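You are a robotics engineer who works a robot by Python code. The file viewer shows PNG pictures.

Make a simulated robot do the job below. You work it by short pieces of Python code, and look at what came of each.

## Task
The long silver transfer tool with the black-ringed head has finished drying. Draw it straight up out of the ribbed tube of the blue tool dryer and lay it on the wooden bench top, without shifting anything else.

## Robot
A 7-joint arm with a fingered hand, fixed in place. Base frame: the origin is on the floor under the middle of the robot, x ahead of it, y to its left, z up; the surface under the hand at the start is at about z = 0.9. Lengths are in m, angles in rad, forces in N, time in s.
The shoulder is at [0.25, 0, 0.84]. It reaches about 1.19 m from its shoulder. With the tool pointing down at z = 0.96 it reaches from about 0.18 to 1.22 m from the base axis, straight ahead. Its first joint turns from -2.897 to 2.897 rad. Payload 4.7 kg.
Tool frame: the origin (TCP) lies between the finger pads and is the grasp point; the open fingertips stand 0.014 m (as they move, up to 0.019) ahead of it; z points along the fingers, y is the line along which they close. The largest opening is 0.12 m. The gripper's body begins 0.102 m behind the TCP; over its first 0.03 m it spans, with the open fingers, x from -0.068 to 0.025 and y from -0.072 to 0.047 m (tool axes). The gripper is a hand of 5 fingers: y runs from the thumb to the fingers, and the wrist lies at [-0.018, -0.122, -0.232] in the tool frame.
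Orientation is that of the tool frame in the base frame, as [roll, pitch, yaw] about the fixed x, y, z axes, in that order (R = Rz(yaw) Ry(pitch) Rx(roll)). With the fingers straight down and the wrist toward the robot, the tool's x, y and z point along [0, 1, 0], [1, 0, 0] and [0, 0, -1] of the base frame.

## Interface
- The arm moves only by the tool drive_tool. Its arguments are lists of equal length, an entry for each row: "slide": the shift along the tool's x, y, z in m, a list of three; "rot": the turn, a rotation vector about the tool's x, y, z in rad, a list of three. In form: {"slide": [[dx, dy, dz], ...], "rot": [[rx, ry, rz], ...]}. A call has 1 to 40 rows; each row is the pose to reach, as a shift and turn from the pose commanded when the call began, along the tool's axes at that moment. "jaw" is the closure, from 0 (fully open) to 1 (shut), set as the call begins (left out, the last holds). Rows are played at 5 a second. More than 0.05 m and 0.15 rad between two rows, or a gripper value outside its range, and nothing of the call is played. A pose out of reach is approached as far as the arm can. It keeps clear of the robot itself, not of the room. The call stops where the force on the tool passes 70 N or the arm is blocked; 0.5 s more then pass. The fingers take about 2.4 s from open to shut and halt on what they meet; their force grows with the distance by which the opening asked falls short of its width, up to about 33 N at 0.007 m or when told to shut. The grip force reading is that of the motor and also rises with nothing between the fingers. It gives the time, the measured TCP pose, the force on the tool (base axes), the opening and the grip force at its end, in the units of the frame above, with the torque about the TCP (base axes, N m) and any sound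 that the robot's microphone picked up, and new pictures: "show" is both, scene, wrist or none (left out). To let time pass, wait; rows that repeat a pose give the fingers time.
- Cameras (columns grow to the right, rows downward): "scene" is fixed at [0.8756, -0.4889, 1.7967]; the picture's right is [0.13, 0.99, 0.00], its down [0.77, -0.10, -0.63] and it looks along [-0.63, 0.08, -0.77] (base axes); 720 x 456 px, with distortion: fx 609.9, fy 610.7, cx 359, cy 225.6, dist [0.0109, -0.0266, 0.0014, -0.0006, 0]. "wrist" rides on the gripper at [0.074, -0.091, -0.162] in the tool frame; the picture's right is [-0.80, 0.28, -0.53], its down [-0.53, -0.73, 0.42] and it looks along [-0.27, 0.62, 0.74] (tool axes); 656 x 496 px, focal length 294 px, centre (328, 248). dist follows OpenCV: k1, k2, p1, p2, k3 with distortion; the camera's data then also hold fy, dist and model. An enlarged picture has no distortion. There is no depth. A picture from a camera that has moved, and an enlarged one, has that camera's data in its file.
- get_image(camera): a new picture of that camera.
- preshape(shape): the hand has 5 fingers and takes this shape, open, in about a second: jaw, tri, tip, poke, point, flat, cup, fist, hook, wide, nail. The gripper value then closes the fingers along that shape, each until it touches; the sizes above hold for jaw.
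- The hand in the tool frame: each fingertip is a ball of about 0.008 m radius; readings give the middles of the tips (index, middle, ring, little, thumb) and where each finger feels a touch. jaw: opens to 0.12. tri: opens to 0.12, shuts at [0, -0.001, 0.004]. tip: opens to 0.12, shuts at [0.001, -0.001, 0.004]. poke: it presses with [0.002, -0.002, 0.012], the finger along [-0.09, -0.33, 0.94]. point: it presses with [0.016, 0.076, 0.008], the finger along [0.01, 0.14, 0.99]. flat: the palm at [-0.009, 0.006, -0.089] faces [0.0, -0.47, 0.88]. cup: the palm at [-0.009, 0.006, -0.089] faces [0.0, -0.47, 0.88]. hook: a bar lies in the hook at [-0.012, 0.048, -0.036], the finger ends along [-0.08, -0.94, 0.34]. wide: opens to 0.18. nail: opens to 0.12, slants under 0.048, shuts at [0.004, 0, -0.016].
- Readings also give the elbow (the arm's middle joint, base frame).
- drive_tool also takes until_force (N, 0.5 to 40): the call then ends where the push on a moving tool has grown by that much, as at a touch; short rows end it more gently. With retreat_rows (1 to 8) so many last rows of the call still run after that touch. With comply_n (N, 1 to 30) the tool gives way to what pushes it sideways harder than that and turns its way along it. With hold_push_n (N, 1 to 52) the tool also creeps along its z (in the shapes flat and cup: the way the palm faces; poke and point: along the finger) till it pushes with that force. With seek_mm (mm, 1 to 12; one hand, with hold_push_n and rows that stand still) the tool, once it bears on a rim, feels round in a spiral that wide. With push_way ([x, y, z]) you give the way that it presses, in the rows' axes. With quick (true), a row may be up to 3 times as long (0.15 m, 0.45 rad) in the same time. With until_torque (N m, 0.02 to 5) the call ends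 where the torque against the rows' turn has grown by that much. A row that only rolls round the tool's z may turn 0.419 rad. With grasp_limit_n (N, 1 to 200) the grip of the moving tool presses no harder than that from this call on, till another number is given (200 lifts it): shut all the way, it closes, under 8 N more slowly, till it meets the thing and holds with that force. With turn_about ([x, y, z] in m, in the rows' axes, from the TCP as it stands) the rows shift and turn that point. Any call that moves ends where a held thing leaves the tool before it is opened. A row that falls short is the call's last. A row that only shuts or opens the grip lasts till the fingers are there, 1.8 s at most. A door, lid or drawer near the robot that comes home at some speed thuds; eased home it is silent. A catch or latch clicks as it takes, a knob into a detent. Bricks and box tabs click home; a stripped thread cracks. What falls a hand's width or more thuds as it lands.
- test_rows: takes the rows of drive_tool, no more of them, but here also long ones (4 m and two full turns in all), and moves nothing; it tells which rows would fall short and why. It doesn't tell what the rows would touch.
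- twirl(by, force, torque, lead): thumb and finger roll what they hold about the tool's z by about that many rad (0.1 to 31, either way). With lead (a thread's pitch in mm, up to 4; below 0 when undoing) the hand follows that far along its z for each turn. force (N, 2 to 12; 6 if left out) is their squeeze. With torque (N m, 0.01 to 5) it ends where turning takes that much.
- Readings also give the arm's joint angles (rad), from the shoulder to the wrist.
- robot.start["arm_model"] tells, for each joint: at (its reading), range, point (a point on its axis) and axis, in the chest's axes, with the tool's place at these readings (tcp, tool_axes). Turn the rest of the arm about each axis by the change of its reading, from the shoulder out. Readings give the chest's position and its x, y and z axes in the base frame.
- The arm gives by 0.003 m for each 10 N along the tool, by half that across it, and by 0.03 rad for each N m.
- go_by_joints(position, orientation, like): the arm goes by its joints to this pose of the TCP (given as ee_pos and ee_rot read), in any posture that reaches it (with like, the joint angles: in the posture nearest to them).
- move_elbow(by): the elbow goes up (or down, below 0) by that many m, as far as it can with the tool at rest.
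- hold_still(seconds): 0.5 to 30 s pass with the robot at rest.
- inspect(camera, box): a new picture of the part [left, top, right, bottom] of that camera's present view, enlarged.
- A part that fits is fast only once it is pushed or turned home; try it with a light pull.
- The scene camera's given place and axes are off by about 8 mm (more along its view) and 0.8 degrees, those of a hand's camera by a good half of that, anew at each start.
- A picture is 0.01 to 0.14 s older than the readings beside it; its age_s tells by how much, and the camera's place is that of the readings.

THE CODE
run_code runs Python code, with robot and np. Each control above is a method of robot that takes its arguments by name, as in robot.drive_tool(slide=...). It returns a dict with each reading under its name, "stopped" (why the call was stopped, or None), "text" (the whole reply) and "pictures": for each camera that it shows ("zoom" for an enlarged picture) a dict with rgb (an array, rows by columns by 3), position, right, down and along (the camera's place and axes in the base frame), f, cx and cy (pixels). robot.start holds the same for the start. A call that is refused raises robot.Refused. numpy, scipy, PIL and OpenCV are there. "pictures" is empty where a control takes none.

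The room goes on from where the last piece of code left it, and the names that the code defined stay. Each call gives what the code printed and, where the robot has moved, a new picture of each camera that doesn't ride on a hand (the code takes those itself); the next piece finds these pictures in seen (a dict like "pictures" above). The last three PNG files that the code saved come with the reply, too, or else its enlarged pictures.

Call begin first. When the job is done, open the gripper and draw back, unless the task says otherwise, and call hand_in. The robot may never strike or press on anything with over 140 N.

Request:
begin()

```text
The code runs in /workdir/runs/start0.
t: 0.0
ee_pos: [0.4565, -0.3032, 1.3745]
ee_rot: [3.141, 0.001, 1.572]
contact_force: [0.3, -0.4, 0.0]
ft_torque: [0.0, -0.01, 0.01]
opening: 0.1196
grasp_force: 0.1
shape: jaw
fingertips: [[0.0066, 0.0681, 0.0044], [-0.0128, 0.0687, 0.0053], [-0.0333, 0.0689, -0.0001], [-0.0512, 0.067, -0.0228], [0.0007, -0.0691, 0.0024]]
joint angles: [1.312, 0.049, -0.284, 1.215, 0.661, 1.895, -1.011]
elbow: [0.2487, 0.0059, 1.3309]
chest position: [0.2498, 0.0, 0.8405]
chest axes: [[1.0, 0.0004, -0.0001], [-0.0004, 1.0, 0.0], [0.0001, 0.0, 1.0]]
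at 0 s; pictures: scene
```

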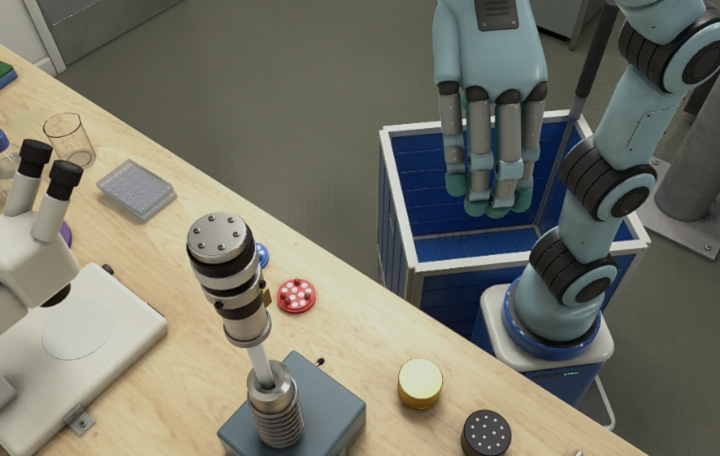

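```python
print(robot.start.keys())
print(robot.start['arm_model'])
r=robot.get_image(camera='wrist')
print(r.keys())
from PIL import Image
p=r['pictures']['wrist']
print({k:v for k,v in p.items() if k!='rgb'})
Image.fromarray(p['rgb']).save('w.png')
s=robot.start['pictures']['scene']
print({k:v for k,v in s.items() if k!='rgb'})
Image.fromarray(s['rgb']).resize((1440,912),Image.LANCZOS).save('s.png')
z=robot.inspect(camera='scene',box=[150,190,400,456])
Image.fromarray(z['pictures']['zoom']['rgb']).save('z.png')
print({k:v for k,v in z['pictures']['zoom'].items() if k!='rgb'})
```

```text
dict_keys(['stopped', 'text', 't', 'ee_pos', 'ee_rot', 'contact_force', 'ft_torque', 'opening', 'grasp_force', 'shape', 'fingertips', 'joint angles', 'elbow', 'chest position', 'chest axes', 'pictures', 'arm_model'])
{'at': [1.31301, 0.04817, -0.28431, 1.21545, 0.66096, 1.89473, -1.00985], 'range': [[-2.86234, 2.86234], [-1.46608, 2.05949], [-0.45379, 1.65806], [0.03491, 2.56563], [-2.86234, 2.86234], [-2.00713, 2.00713], [-3.00197, 3.00197]], 'point': [[-0.0001, 0.0, -0.1599], [-0.0001, 0.0, 0.0001], [0.0029, -0.0113, 0.2436], [-0.0011, 0.0039, 0.4906], [0.0221, -0.0842, 0.6031], [0.0843, -0.3202, 0.767], [0.1264, -0.3202, 0.7111]], 'axis': [[0.0001, 0.0, -1.0], [0.967, 0.2549, 0.0001], [0.967, 0.2549, 0.0001], [0.967, 0.2549, 0.0001], [0.2115, -0.8026, 0.5577], [0.6761, 0.5322, 0.5096], [0.6018, 0.0002, -0.7987]], 'slides': [False, False, False, False, False, False, False], 'tcp': [0.2067, -0.3023, 0.5347], 'tool_axes': [[-0.0004, 1.0, 0.0], [1.0, 0.0004, 0.0], [0.0, 0.0, -1.0]]}
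dict_keys(['stopped', 'text', 'taken', 'pictures'])
{'position': array([ 0.3658, -0.2293,  1.5357]), 'right': array([ 0.2799, -0.8043,  0.5243]), 'down': array([-0.7329, -0.5317, -0.4245]), 'along': array([ 0.6202, -0.2654, -0.7382]), 'f': 294.4, 'cx': 328.0, 'cy': 248.0, 'age_s': 0.025}
{'position': array([ 0.8756, -0.4889,  1.7967]), 'right': array([0.1324, 0.9912, 0.    ]), 'down': array([ 0.7672, -0.1025, -0.6331]), 'along': array([-0.6276,  0.0838, -0.774 ]), 'f': 609.9, 'cx': 359.0, 'cy': 225.6, 'fy': 610.7, 'dist': array([ 0.0109, -0.0266,  0.0014, -0.0006,  0.    ]), 'model': 'radial', 'age_s': 0.03}
{'position': array([ 0.8756, -0.4889,  1.7967]), 'right': array([0.1324, 0.9912, 0.    ]), 'down': array([ 0.7672, -0.1025, -0.6331]), 'along': array([-0.6276,  0.0838, -0.774 ]), 'f': 1050.1, 'cx': 504.4, 'cy': 61.2, 'age_s': 0.03}
at 0 s; pictures: w.png, s.png, z.png
```

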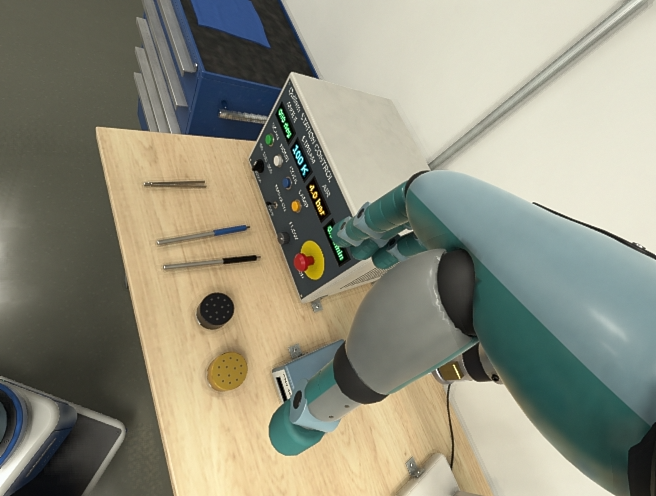

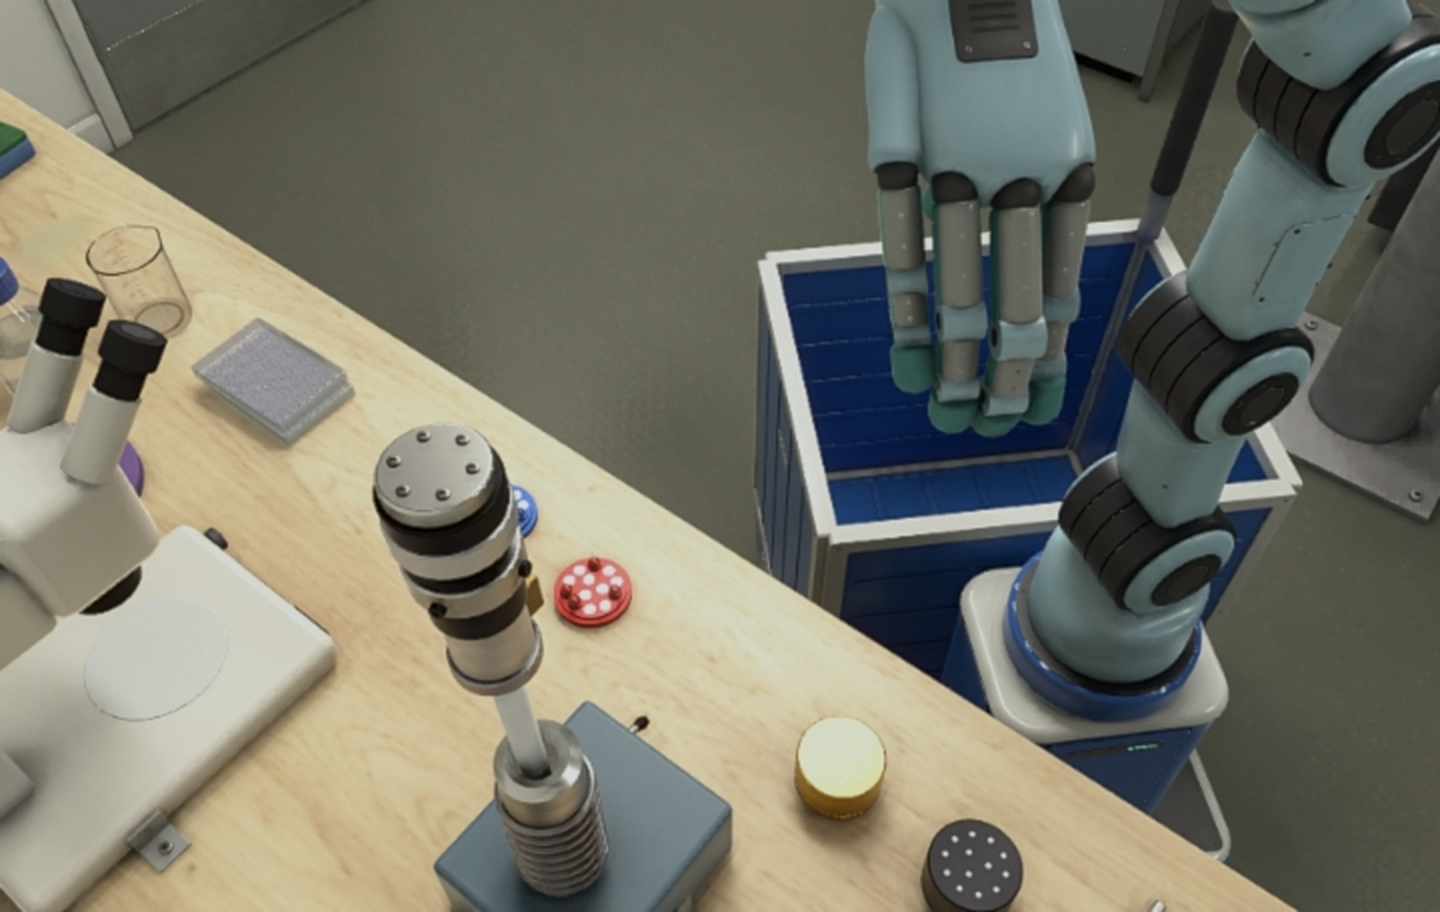

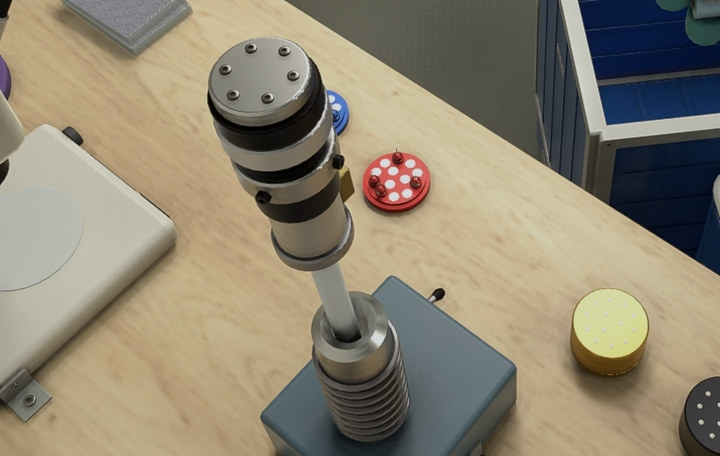

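```python
import cv2
from scipy.spatial.transform import Rotation as Rot
def Rm(rpy): return Rot.from_euler('xyz',rpy).as_matrix()
def proj(p,X):
    X=np.atleast_2d(X)-p['position']
    x=X@p['right'];y=X@p['down'];z=X@p['along']
    a=x/z;b=y/z
    if 'dist' in p:
        k1,k2,p1,p2,k3=p['dist'];r2=a*a+b*b
        rad=1+k1*r2+k2*r2*r2+k3*r2**3
        a,b=a*rad+2*p1*a*b+p2*(r2+2*a*a), b*rad+p1*(r2+2*b*b)+2*p2*a*b
    uv=np.stack([p['cx']+p['f']*a,p['cy']+p.get('fy',p['f'])*b],1)
    uv[z<=0]=-1e4
    return uv
def ray(p,u,v):
    a=(u-p['cx'])/p['f'];b=(v-p['cy'])/p.get('fy',p['f'])
    if 'dist' in p:
        K=np.array([[p['f'],0,p['cx']],[0,p['fy'],p['cy']],[0,0,1]])
        a,b=cv2.undistortPoints(np.array([[[u,v]]],float),K,np.array(p['dist']))[0,0]
    d=p['along']+a*p['right']+b*p['down']
    return p['position'],d/np.linalg.norm(d)
def onz(p,u,v,z):
    o,d=ray(p,u,v);return o+d*(z-o[2])/d[2]
def tri(rays):
    A=np.zeros((3,3));b=np.zeros(3)
    for o,d in rays:
        M=np.eye(3)-np.outer(d,d);A+=M;b+=M@o
    X=np.linalg.solve(A,b)
    return X,[float(np.linalg.norm(np.cross(X-o,d))) for o,d in rays]
def ortho(p,z=0.9,xr=(-0.1,1.2),yr=(-1.3,0.5),res=0.002,grid=True):
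    xs=np.arange(xr[1],xr[0],-res);ys=np.arange(yr[1],yr[0],-res)
    Y,X=np.meshgrid(ys,xs)
    uv=proj(p,np.stack([X.ravel(),Y.ravel(),np.full(X.size,z)],1)).astype(np.float32)
    im=cv2.remap(p['rgb'],uv[:,0].reshape(X.shape),uv[:,1].reshape(X.shape),cv2.INTER_LINEAR)
    if grid:
        for x in np.arange(np.ceil(xr[0]*10)/10,xr[1],0.1):
            i=int(round((xr[1]-x)/res));cv2.line(im,(0,i),(im.shape[1],i),(0,255,255),1);cv2.putText(im,'%.1f'%x,(2,i-2),0,0.4,(255,0,0),1)
        for y in np.arange(np.ceil(yr[0]*10)/10,yr[1],0.1):
            j=int(round((yr[1]-y)/res));cv2.line(im,(j,0),(j,im.shape[0]),(0,255,255),1);cv2.putText(im,'%.1f'%y,(j+2,12),0,0.4,(255,0,0),1)
    return im
S0=s;W0=p
Image.fromarray(ortho(S0)).save('o1.png');Image.fromarray(ortho(W0)).save('o2.png')
print('gold',tri([ray(S0,420.5,378),ray(W0,230,371)]))
print('black',tri([ray(S0,486.5,430),ray(W0,217,310)]))
```

```text
gold (array([ 0.48693049, -0.3463632 ,  0.94381649]), [0.002588232494937666, 0.0025882324949379584])
black (array([ 0.57602526, -0.26933419,  0.94174187]), [0.003251460787341801, 0.0032514607873417607])
at 0 s; pictures: o1.png, o2.png
```

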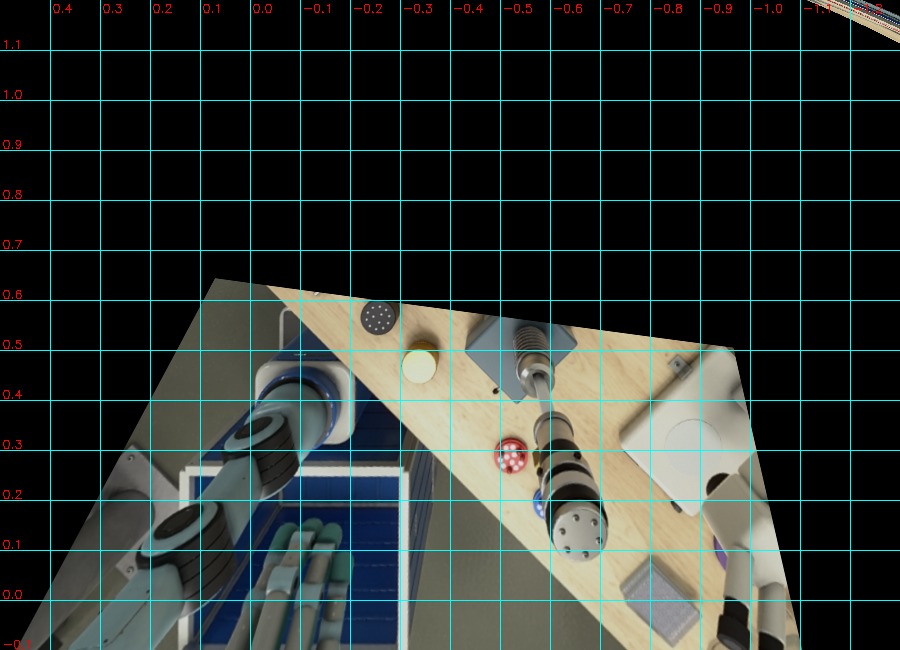

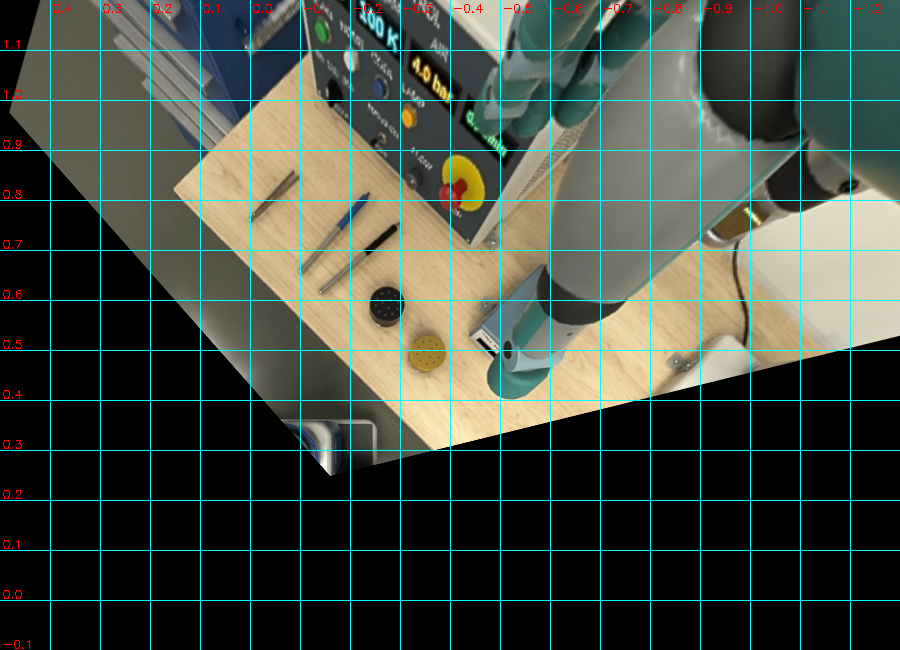

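```python
last=robot.start
def cur():
    return np.array(last['ee_pos']),Rm(last['ee_rot'])
def rep(r):
    print('t',r['t'],'stop',r['stopped'],'pos',np.round(r['ee_pos'],4),'rot',np.round(r['ee_rot'],3),'F',r['contact_force'],'T',r['ft_torque'],'open',r['opening'],'g',r['grasp_force'],'q',r['joint angles'],'elb',r['elbow'])
def rows_to(P,R,step=0.03,astep=0.1,n=None):
    p0,R0=cur()
    d=R0.T@(np.array(P)-p0); w=Rot.from_matrix(R0.T@R).as_rotvec()
    if n is None: n=int(max(1,np.ceil(np.linalg.norm(d)/step),np.ceil(np.linalg.norm(w)/astep)))
    return [list(map(float,d*(i+1)/n)) for i in range(n)],[list(map(float,w*(i+1)/n)) for i in range(n)]
def move(P,R=None,step=0.03,astep=0.1,n=None,**kw):
    global last
    if R is None: R=cur()[1]
    sl,ro=rows_to(P,R,step,astep,n)
    assert len(sl)<=40,len(sl)
    last=robot.drive_tool(slide=sl,rot=ro,**kw);rep(last);return last
def test(P,R):
    sl,ro=rows_to(P,R,0.05,0.15)
    print(robot.test_rows(slide=sl,rot=ro)['text'])
def Rz(a): return Rot.from_euler('z',a,degrees=True).as_matrix()
def shot(name,cam='wrist',scale=2):
    p=robot.get_image(camera=cam)['pictures'][cam]
    im=Image.fromarray(p['rgb']);im.resize((int(im.width*scale),int(im.height*scale)),Image.LANCZOS).save(name);return p
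Rdown=np.array([[0,1,0],[1,0,0],[0,0,-1.]]).T
test([0.42,-0.30,1.52],Rz(-75)@Rdown)
move([0.44,-0.30,1.50],Rdown)
move([0.40,-0.33,1.52],Rz(-75)@Rdown)
W1=shot('w1.png')
```

```text
would fall short: row 8, 9 (row 8: joint 6 at its end (1 is at the shoulder); short by 0.007 m and 0.052 rad; no clear posture reaches the last pose from here; it does with the tool turned by [-0.262, -0.454, 0.0] rad about the base axes)
fingertips at the last pose, as now bent (base frame): [[0.445, -0.363, 1.516], [0.425, -0.368, 1.515], [0.406, -0.374, 1.52], [0.389, -0.377, 1.542], [0.403, -0.233, 1.517]]
t 0.9 stop None pos [ 0.4528 -0.3039  1.4198] rot [3.141e+00 3.000e-03 1.574e+00] F [-1.3, 0.6, -0.4] T [0.03, 0.0, -0.01] open 0.1195 g 0.2 q [1.326, 0.147, -0.309, 0.993, 0.703, 2.014, -0.92] elb [0.2596, -0.0398, 1.3294]
t 3.7 stop None pos [ 0.409  -0.3214  1.4942] rot [-3.138  0.     0.532] F [-0.3, -0.7, -0.7] T [0.03, -0.02, -0.02] open 0.1195 g 0.0 q [1.222, 0.18, -0.23, 0.543, 0.12, 2.012, -0.096] elb [0.2779, -0.0683, 1.3288]
at 4 s; pictures: scene, w1.png
```

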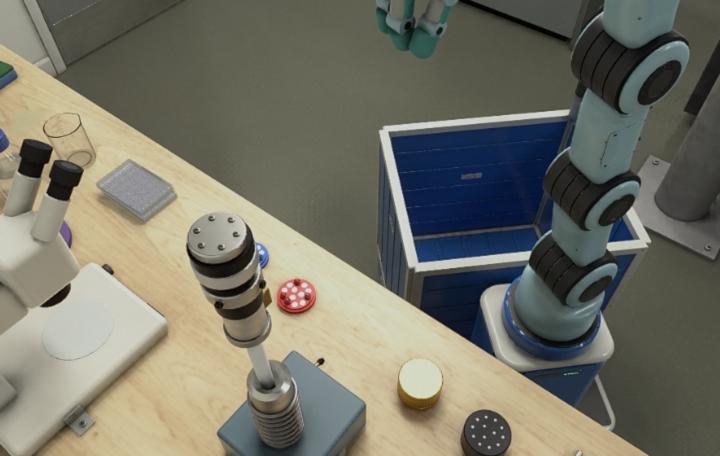

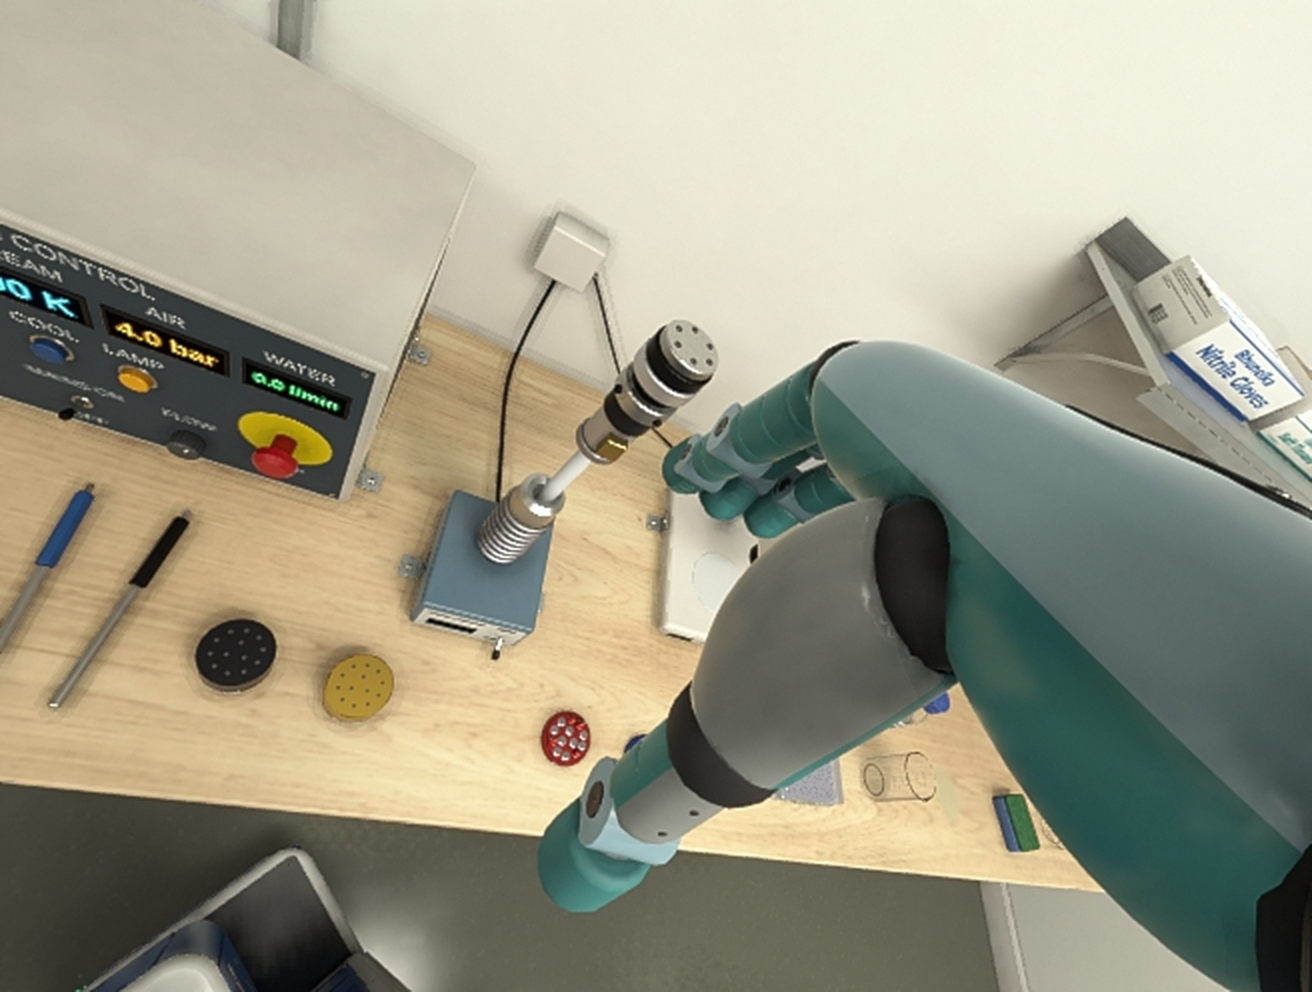

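```python
z=robot.inspect(camera='wrist',box=[190,140,390,340]);Z1=z['pictures']['zoom'];Image.fromarray(Z1['rgb']).save('z1.png');print(Z1['rgb'].shape)
print('top',tri([ray(S0,217,236.5),ray(W1,691/2,348/2)]))
print('tube top',tri([ray(S0,270,382),ray(W1,544/2,495/2)]))
print('gold',tri([ray(S0,420.5,378),ray(W0,230,371),ray(W1,359/2,686/2)]))
print('black',tri([ray(S0,486.5,430),ray(W0,217,310),ray(W1,236/2,651/2)]))
print('red',tri([ray(S0,296.5,294),ray(W1,567/2,738/2)]))
U=np.array([0.7071,-0.7071,0]);V=np.array([0.7071,0.7071,0])
def orthoB(p,z=0.9,ur=(0.35,1.35),vr=(-0.9,0.8),res=0.0015):
    us=np.arange(ur[1],ur[0],-res);vs=np.arange(vr[1],vr[0],-res)
    Vv,Uu=np.meshgrid(vs,us)
    X=Uu.reshape(-1,1)*U+Vv.reshape(-1,1)*V+[0,0,z]
    uv=proj(p,X).astype(np.float32)
    im=cv2.remap(p['rgb'],uv[:,0].reshape(Uu.shape),uv[:,1].reshape(Uu.shape),cv2.INTER_LINEAR)
    for x in np.arange(np.ceil(ur[0]*10)/10,ur[1],0.1):
        i=int(round((ur[1]-x)/res));cv2.line(im,(0,i),(im.shape[1],i),(0,255,255),1);cv2.putText(im,'%.1f'%x,(2,i-2),0,0.45,(255,0,0),1)
    for y in np.arange(np.ceil(vr[0]*10)/10,vr[1],0.1):
        j=int(round((vr[1]-y)/res));cv2.line(im,(j,0),(j,im.shape[0]),(0,255,255),1);cv2.putText(im,'%.1f'%y,(j+2,12),0,0.45,(255,0,0),1)
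    return im
Image.fromarray(orthoB(W1)).save('o1.png');Image.fromarray(orthoB(S0)).save('o2.png')
```

```text
(496, 656, 3)
top (array([ 0.54275062, -0.56457141,  1.38870233]), [0.002122469428285438, 0.0021224694282857724])
tube top (array([ 0.54915037, -0.55273276,  1.12158161]), [0.001623974645084596, 0.0016239746450845997])
gold (array([ 0.48606124, -0.34633533,  0.94280251]), [0.002924454197230449, 0.002481228756162164, 0.001379461882817395])
black (array([ 0.57615854, -0.26954847,  0.94213707]), [0.003353890387724121, 0.00316684612326853, 0.00041540558736077263])
red (array([ 0.29707479, -0.51986972,  0.91765316]), [0.0008673268963190879, 0.000867326896319174])
at 4 s; pictures: z1.png, o1.png, o2.png
```

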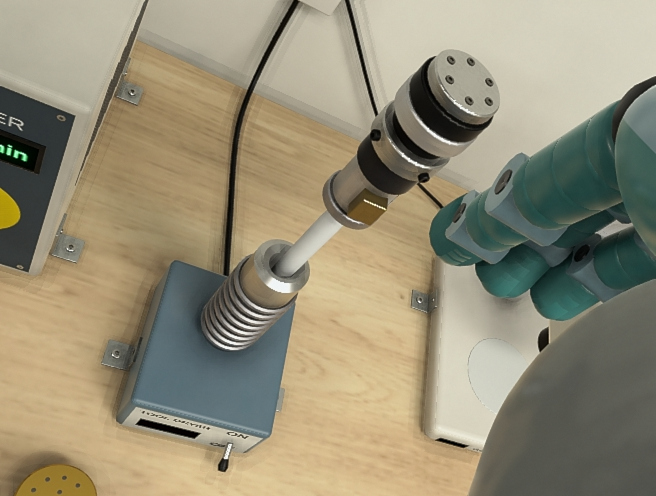

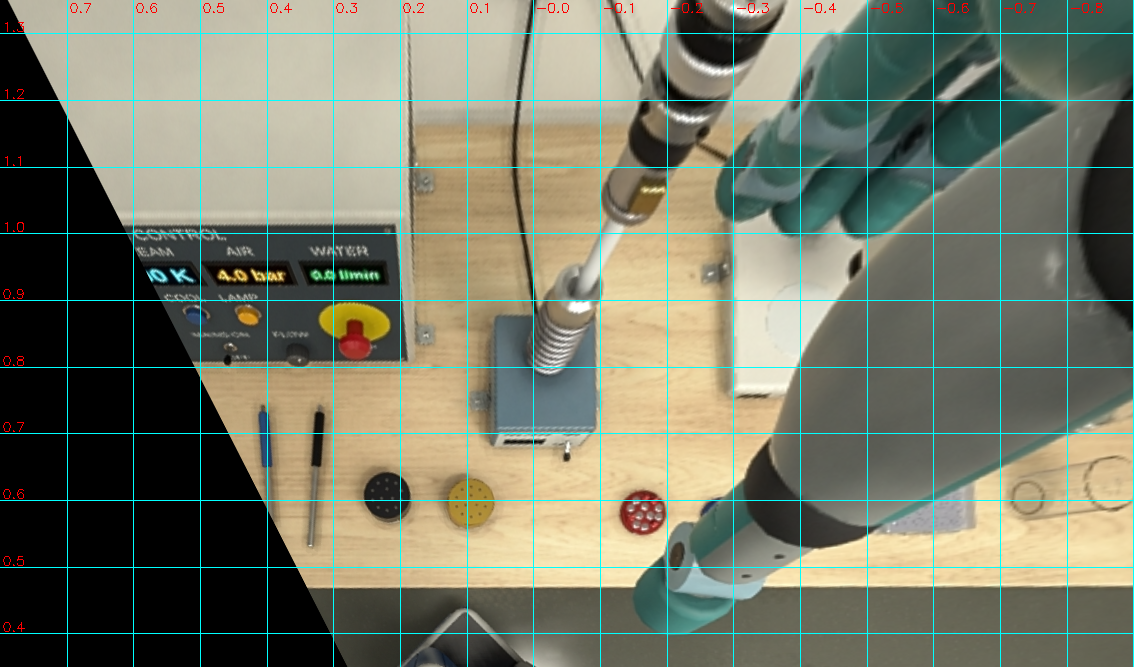

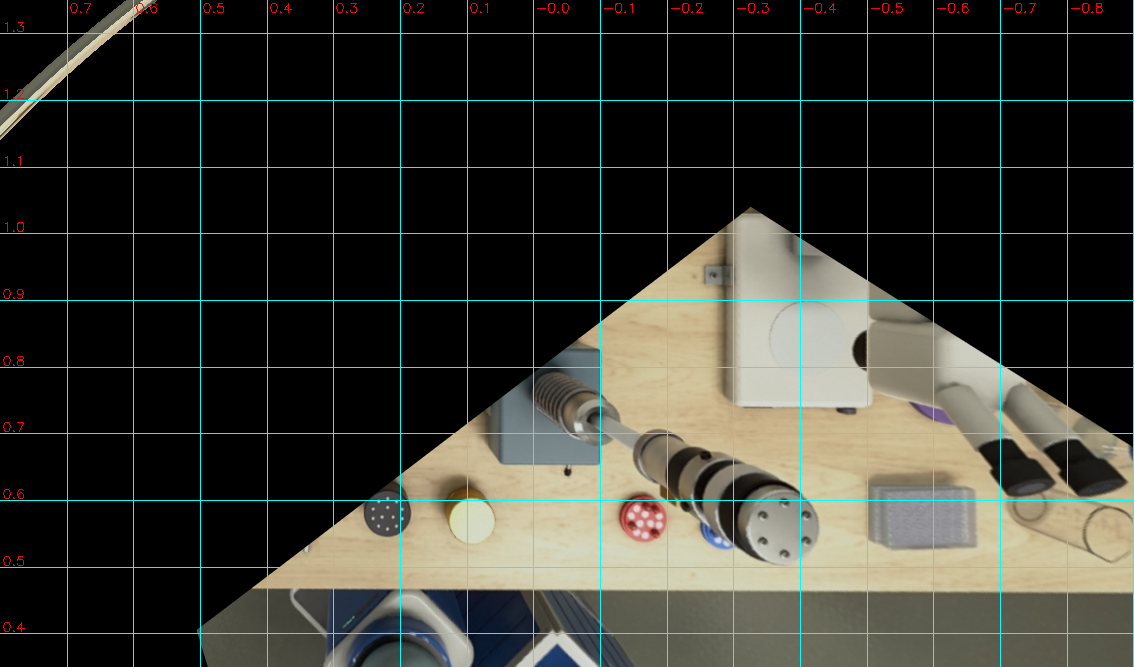

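```python
z=robot.inspect(camera='scene',box=[150,200,330,360]);Z2=z['pictures']['zoom'];im=Image.fromarray(Z2['rgb']);im.resize((im.width*2,im.height*2),Image.LANCZOS).save('z2.png');print(Z2['rgb'].shape,Z2['f'])
z=robot.inspect(camera='wrist',box=[255,152,385,262]);Z3=z['pictures']['zoom'];im=Image.fromarray(Z3['rgb']);im.resize((im.width*2,im.height*2),Image.LANCZOS).save('z3.png');print(Z3['rgb'].shape,Z3['f'])
AM=robot.start['arm_model'];CH=np.array([0.25,0,0.84])
q0=np.array(AM['at']);PT=np.array(AM['point']);AX=np.array(AM['axis']);AX/=np.linalg.norm(AX,axis=1)[:,None];RG=np.array(AM['range'])
def fk(q):
    R=np.eye(3);t=np.zeros(3);pts=[];axs=[]
    for i in range(7):
        pts.append(R@PT[i]+t+CH);axs.append(R@AX[i])
        Ri=Rot.from_rotvec(AX[i]*(q[i]-q0[i])).as_matrix()
        t=t+R@(PT[i]-Ri@PT[i]);R=R@Ri
    return R@np.array(AM['tcp'])+t+CH,R@np.array(AM['tool_axes']).T,np.array(pts),np.array(axs)
P,R,pts,_=fk(last['joint angles']);print(P,last['ee_pos'],Rot.from_matrix(R).as_euler('xyz'),last['ee_rot']);print(pts)
print(np.linalg.norm(np.diff(pts,axis=0),axis=1))
```

```text
(456, 720, 3) 1743.6
(496, 656, 3) 1327.3
[ 0.40903819 -0.32228856  1.49382863] [0.409, -0.3214, 1.4942] [-3.13777392e+00  6.85720016e-04  5.31515992e-01] [-3.138, 0.0, 0.532]
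[[ 2.49900000e-01  0.00000000e+00  6.80100000e-01]
 [ 2.49899934e-01  1.45415064e-06  8.40100000e-01]
 [ 2.64817748e-01 -4.09623872e-02  1.07995071e+00]
 [ 2.75166190e-01 -6.94015081e-02  1.32559306e+00]
 [ 2.84697744e-01 -9.56880641e-02  1.46762921e+00]
 [ 3.32195468e-01 -2.26485769e-01  1.72659634e+00]
 [ 3.53378603e-01 -2.62636549e-01  1.67054622e+00]]
[0.16       0.24378052 0.24749958 0.14476222 0.29398648 0.06998014]
at 4 s; pictures: z2.png, z3.png
```

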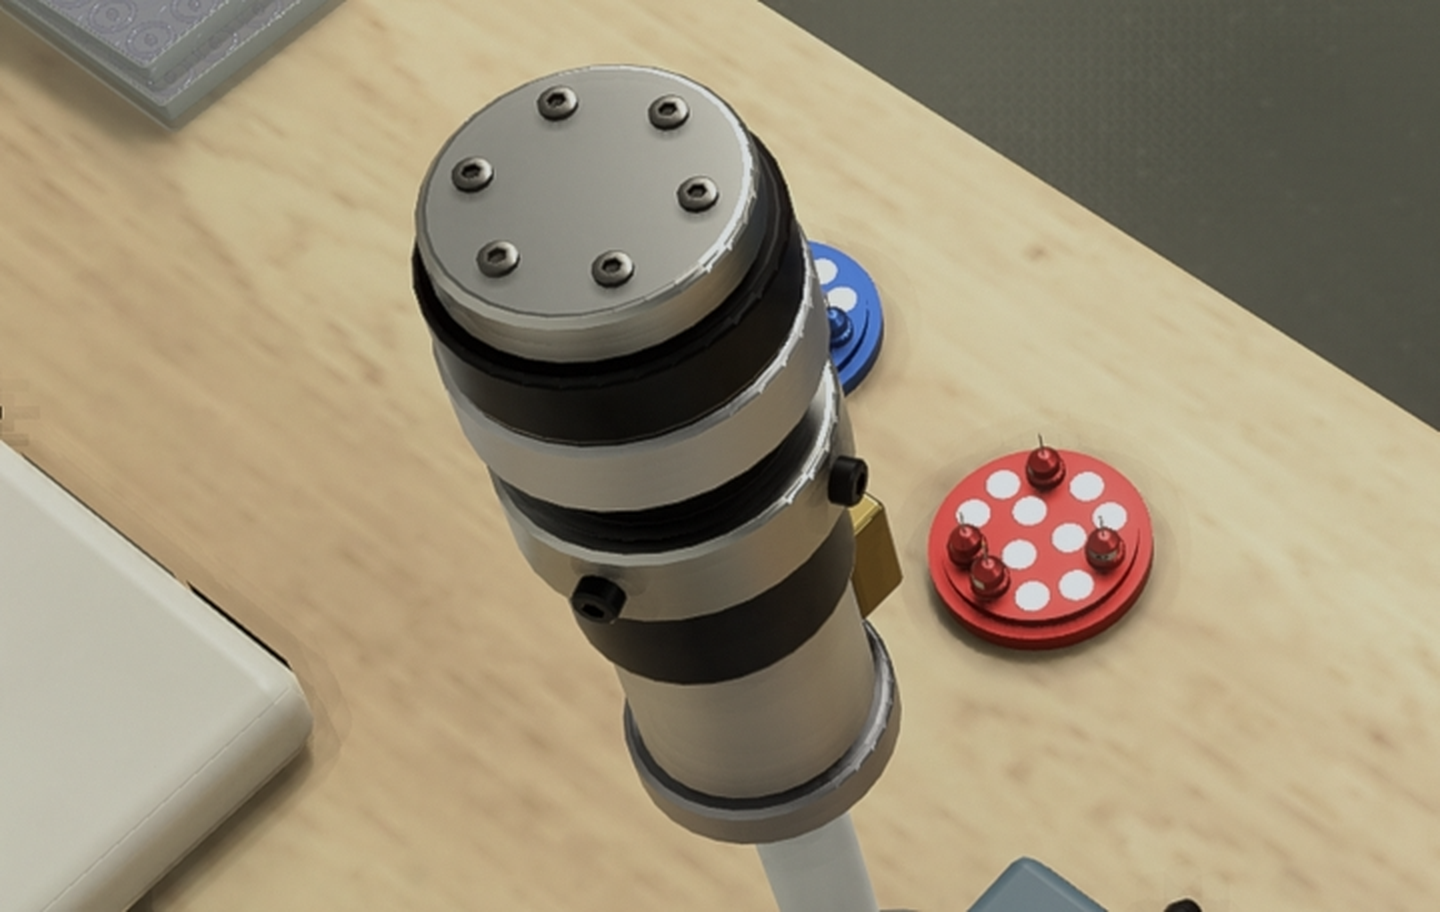

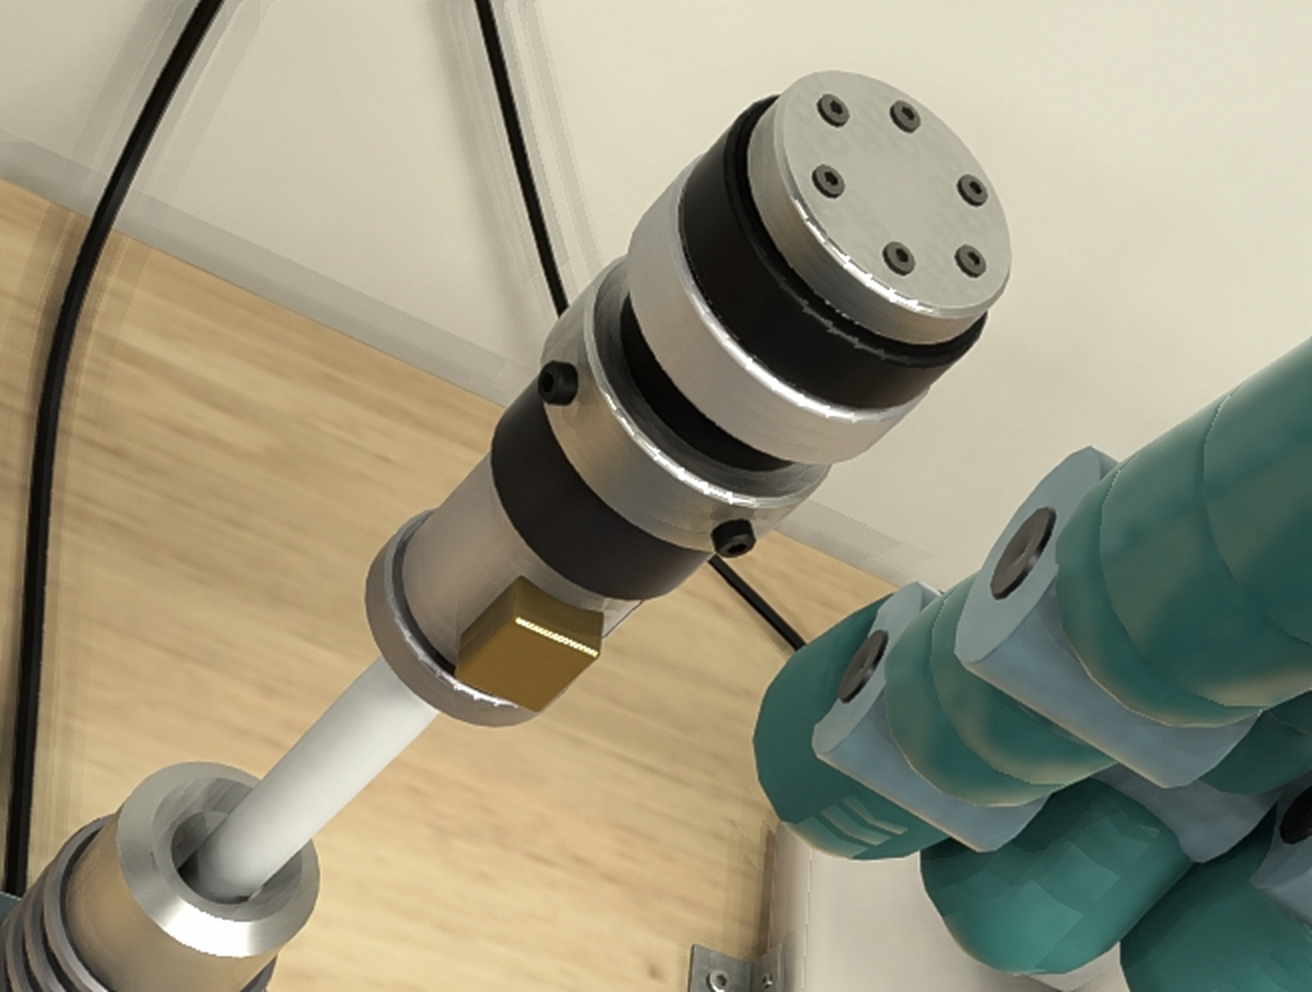

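```python
from scipy.optimize import least_squares
def ik(P,R,qs):
    qs=np.array(qs)
    def f(q):
        p,r,_,_=fk(q)
        return np.r_[(p-P)*10,Rot.from_matrix(r@R.T).as_rotvec()*3,(q-qs)*0.02]
    s=least_squares(f,np.clip(qs,RG[:,0]+1e-3,RG[:,1]-1e-3),bounds=(RG[:,0],RG[:,1]))
    return s.x,np.linalg.norm(s.fun[:6])
def B(X): X=np.array(X);return np.round(np.stack([X@U,X@V,X[...,2]],-1),3)
def W(u,v,z): return u*U+v*V+np.array([0,0,z])
Zv=np.array([0,0,1.])
def frame(x,z):
    x=np.array(x,float);z=np.array(z,float);x/=np.linalg.norm(x);z=z-x*(x@z);z/=np.linalg.norm(z);return np.stack([x,np.cross(z,x),z],1)
def az(a): return np.array([np.cos(np.radians(a)),np.sin(np.radians(a)),0])
qn=np.array([1.1,0.2,0.2,1.3,0,0.5,0])
for nm,P,R in [('B90',[0.545,-0.56,1.30],frame(-Zv,az(-90))),('B90 up',[0.545,-0.56,1.55],frame(-Zv,az(-90))),('B135',[0.545,-0.56,1.30],frame(-Zv,az(-135))),('B135up',[0.545,-0.56,1.55],frame(-Zv,az(-135))),('A45',[0.545,-0.56,1.30],frame(Zv,az(-45))),('Bfin',W(0.72,-0.2,0.93),frame(U,-Zv)),('Afin',W(0.72,-0.17,0.93),frame(-U,-Zv))]:
    q,e=ik(np.array(P),R,qn);print(nm,np.round(q,2),round(e,3));print(B(fk(q)[2][2:6]).tolist())
# features
def zr(Z,u,v): return ray(Z,u/2,v/2)
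topS=np.mean([(557,103),(668,111),(698,193),(612,268),(497,258),(471,174)],0);topW=np.mean([(833,109),(905,115),(972,189),(970,260),(899,257),(828,180)],0)
print('top',tri([zr(Z2,*topS),zr(Z3,*topW)]))
print('screw1',tri([zr(Z2,855,480),zr(Z3,550,385)]))
print('brass corner',tri([zr(Z2,882,503),zr(Z3,516,620)]),tri([zr(Z2,902,578),zr(Z3,457,676)]))
```

```text
B90 [ 1.09 -0.29  0.14  1.83 -0.99 -0.19 -0.59] 0.001
[[0.111, 0.197, 1.074], [0.116, 0.196, 1.321], [0.251, 0.154, 1.349], [0.531, 0.067, 1.318]]
B90 up [ 1.09 -0.1   0.07  1.12  0.33  0.51 -1.86] 0.001
[[0.153, 0.184, 1.083], [0.185, 0.174, 1.328], [0.282, 0.144, 1.43], [0.531, 0.067, 1.568]]
B135 [ 0.69 -0.14  0.31  1.49 -1.63  1.02  0.11] 0.0
[[0.143, 0.174, 1.082], [0.226, 0.181, 1.314], [0.367, 0.195, 1.344], [0.659, 0.222, 1.318]]
B135up [ 0.69  0.21 -0.05  0.88 -1.27  1.1  -0.6 ] 0.0
[[0.228, 0.182, 1.078], [0.309, 0.189, 1.312], [0.407, 0.198, 1.419], [0.659, 0.222, 1.568]]
A45 [ 0.96 -0.29  0.18  1.87  1.22 -0.51  0.39] 0.0
[[0.108, 0.189, 1.074], [0.123, 0.186, 1.321], [0.265, 0.161, 1.337], [0.549, 0.112, 1.282]]
Bfin [ 1.24  0.07  0.41  1.47 -0.7   1.01  1.45] 0.0
[[0.191, 0.17, 1.083], [0.326, 0.105, 1.281], [0.456, 0.042, 1.27], [0.702, -0.078, 1.162]]
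Afin [ 1.48  0.49  0.2   1.12  0.49  1.77 -2.27] 0.0
[[0.264, 0.104, 1.056], [0.407, -0.016, 1.218], [0.518, -0.109, 1.229], [0.738, -0.292, 1.162]]
top (array([ 0.54218432, -0.56424096,  1.3933194 ]), [0.0023262328715728652, 0.0023262328715732165])
screw1 (array([ 0.5544385 , -0.53296833,  1.32825024]), [0.00167796695523574, 0.0016779669552355304])
brass corner (array([ 0.52947477, -0.5330939 ,  1.28486403]), [0.0010650417523569578, 0.0010650417523570097]) (array([ 0.5302111 , -0.53233492,  1.26172231]), [0.0008610687690119353, 0.0008610687690117908])
at 4 s; pictures: none, as the robot has not moved
```

```python
AZ=-115
RG_=frame(-Zv,az(AZ))
Ppre=np.array([0.544,-0.56,1.40])-0.20*az(AZ)
print(Ppre)
p0,R0=cur()
w=Rot.from_matrix(R0.T@RG_).as_rotvec();print(np.degrees(np.linalg.norm(w)))
q=np.array(last['joint angles'])
for s_ in np.linspace(0,1,9):
    P=p0+(Ppre-p0)*s_;R=R0@Rot.from_rotvec(w*s_).as_matrix()
    q,e=ik(P,R,q);print(np.round(P,3),np.round(q,2),round(e,3),np.round(fk(q)[2][5],3))
test(Ppre,RG_)
```

```text
[ 0.62852365 -0.37873844  1.4       ]
95.10893806659739
[ 0.409 -0.321  1.494] [ 1.22  0.15 -0.18  0.53  0.12  2.01 -0.1 ] 0.004 [ 0.332 -0.225  1.727]
[ 0.436 -0.329  1.482] [ 0.99  0.03 -0.13  0.72 -0.15  1.81 -0.16] 0.0 [ 0.383 -0.203  1.708]
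[ 0.464 -0.336  1.471] [ 0.78 -0.05 -0.08  0.86 -0.39  1.66 -0.18] 0.0 [ 0.432 -0.18   1.681]
[ 0.491 -0.343  1.459] [ 0.61 -0.11 -0.03  0.99 -0.61  1.53 -0.19] 0.0 [ 0.476 -0.16   1.647]
[ 0.519 -0.35   1.447] [ 0.49 -0.17  0.03  1.11 -0.8   1.43 -0.19] 0.0 [ 0.515 -0.142  1.608]
[ 0.546 -0.357  1.435] [ 0.4  -0.21  0.08  1.22 -0.98  1.33 -0.18] 0.0 [ 0.548 -0.127  1.563]
[ 0.574 -0.364  1.424] [ 0.35 -0.24  0.13  1.32 -1.15  1.24 -0.18] 0.0 [ 0.577 -0.118  1.516]
[ 0.601 -0.372  1.412] [ 0.32 -0.27  0.19  1.41 -1.32  1.15 -0.17] 0.0 [ 0.599 -0.114  1.467]
[ 0.629 -0.379  1.4  ] [ 0.31 -0.29  0.24  1.49 -1.5   1.06 -0.15] 0.0 [ 0.616 -0.116  1.418]
every row is in reach
fingertips at the last pose, as now bent (base frame): [[0.689, -0.41, 1.394], [0.689, -0.411, 1.414], [0.692, -0.407, 1.434], [0.699, -0.386, 1.452], [0.566, -0.352, 1.401]]
at 4 s; pictures: scene
```

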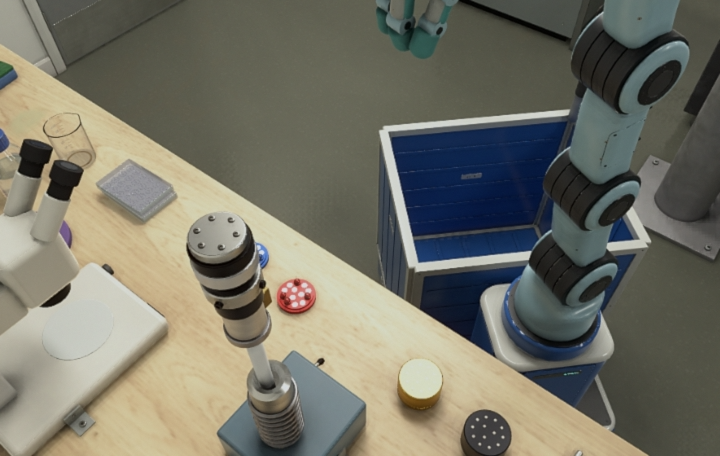

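```python
move(p0+(Ppre-p0)*0.5,R0@Rot.from_rotvec(w*0.5).as_matrix(),astep=0.08)
W2=shot('w2.png')
move(Ppre,RG_,astep=0.08)
W3=shot('w3.png')
print('box rear corner',tri([ray(W0,431,168),ray(W1,475/2,165/2)]))
```

```text
t 6.4 stop None pos [ 0.5203 -0.3482  1.4477] rot [2.968 0.778 0.706] F [-0.6, 0.4, 0.9] T [0.03, 0.0, 0.01] open 0.1195 g 0.1 q [0.485, -0.112, -0.087, 1.169, -0.808, 1.428, -0.18] elb [0.2199, 0.0137, 1.3298]
t 9.1 stop None pos [ 0.6279 -0.3792  1.4019] rot [ 0.981  1.564 -1.021] F [-0.3, -0.1, -0.4] T [0.01, -0.01, 0.01] open 0.1195 g 0.1 q [0.309, -0.232, 0.113, 1.571, -1.508, 1.049, -0.131] elb [0.2071, 0.0136, 1.3228]
box rear corner (array([ 0.62820791, -0.3694887 ,  1.44031227]), [0.039246661985732095, 0.03924666198573197])
at 9 s; pictures: scene, w2.png, w3.png
```

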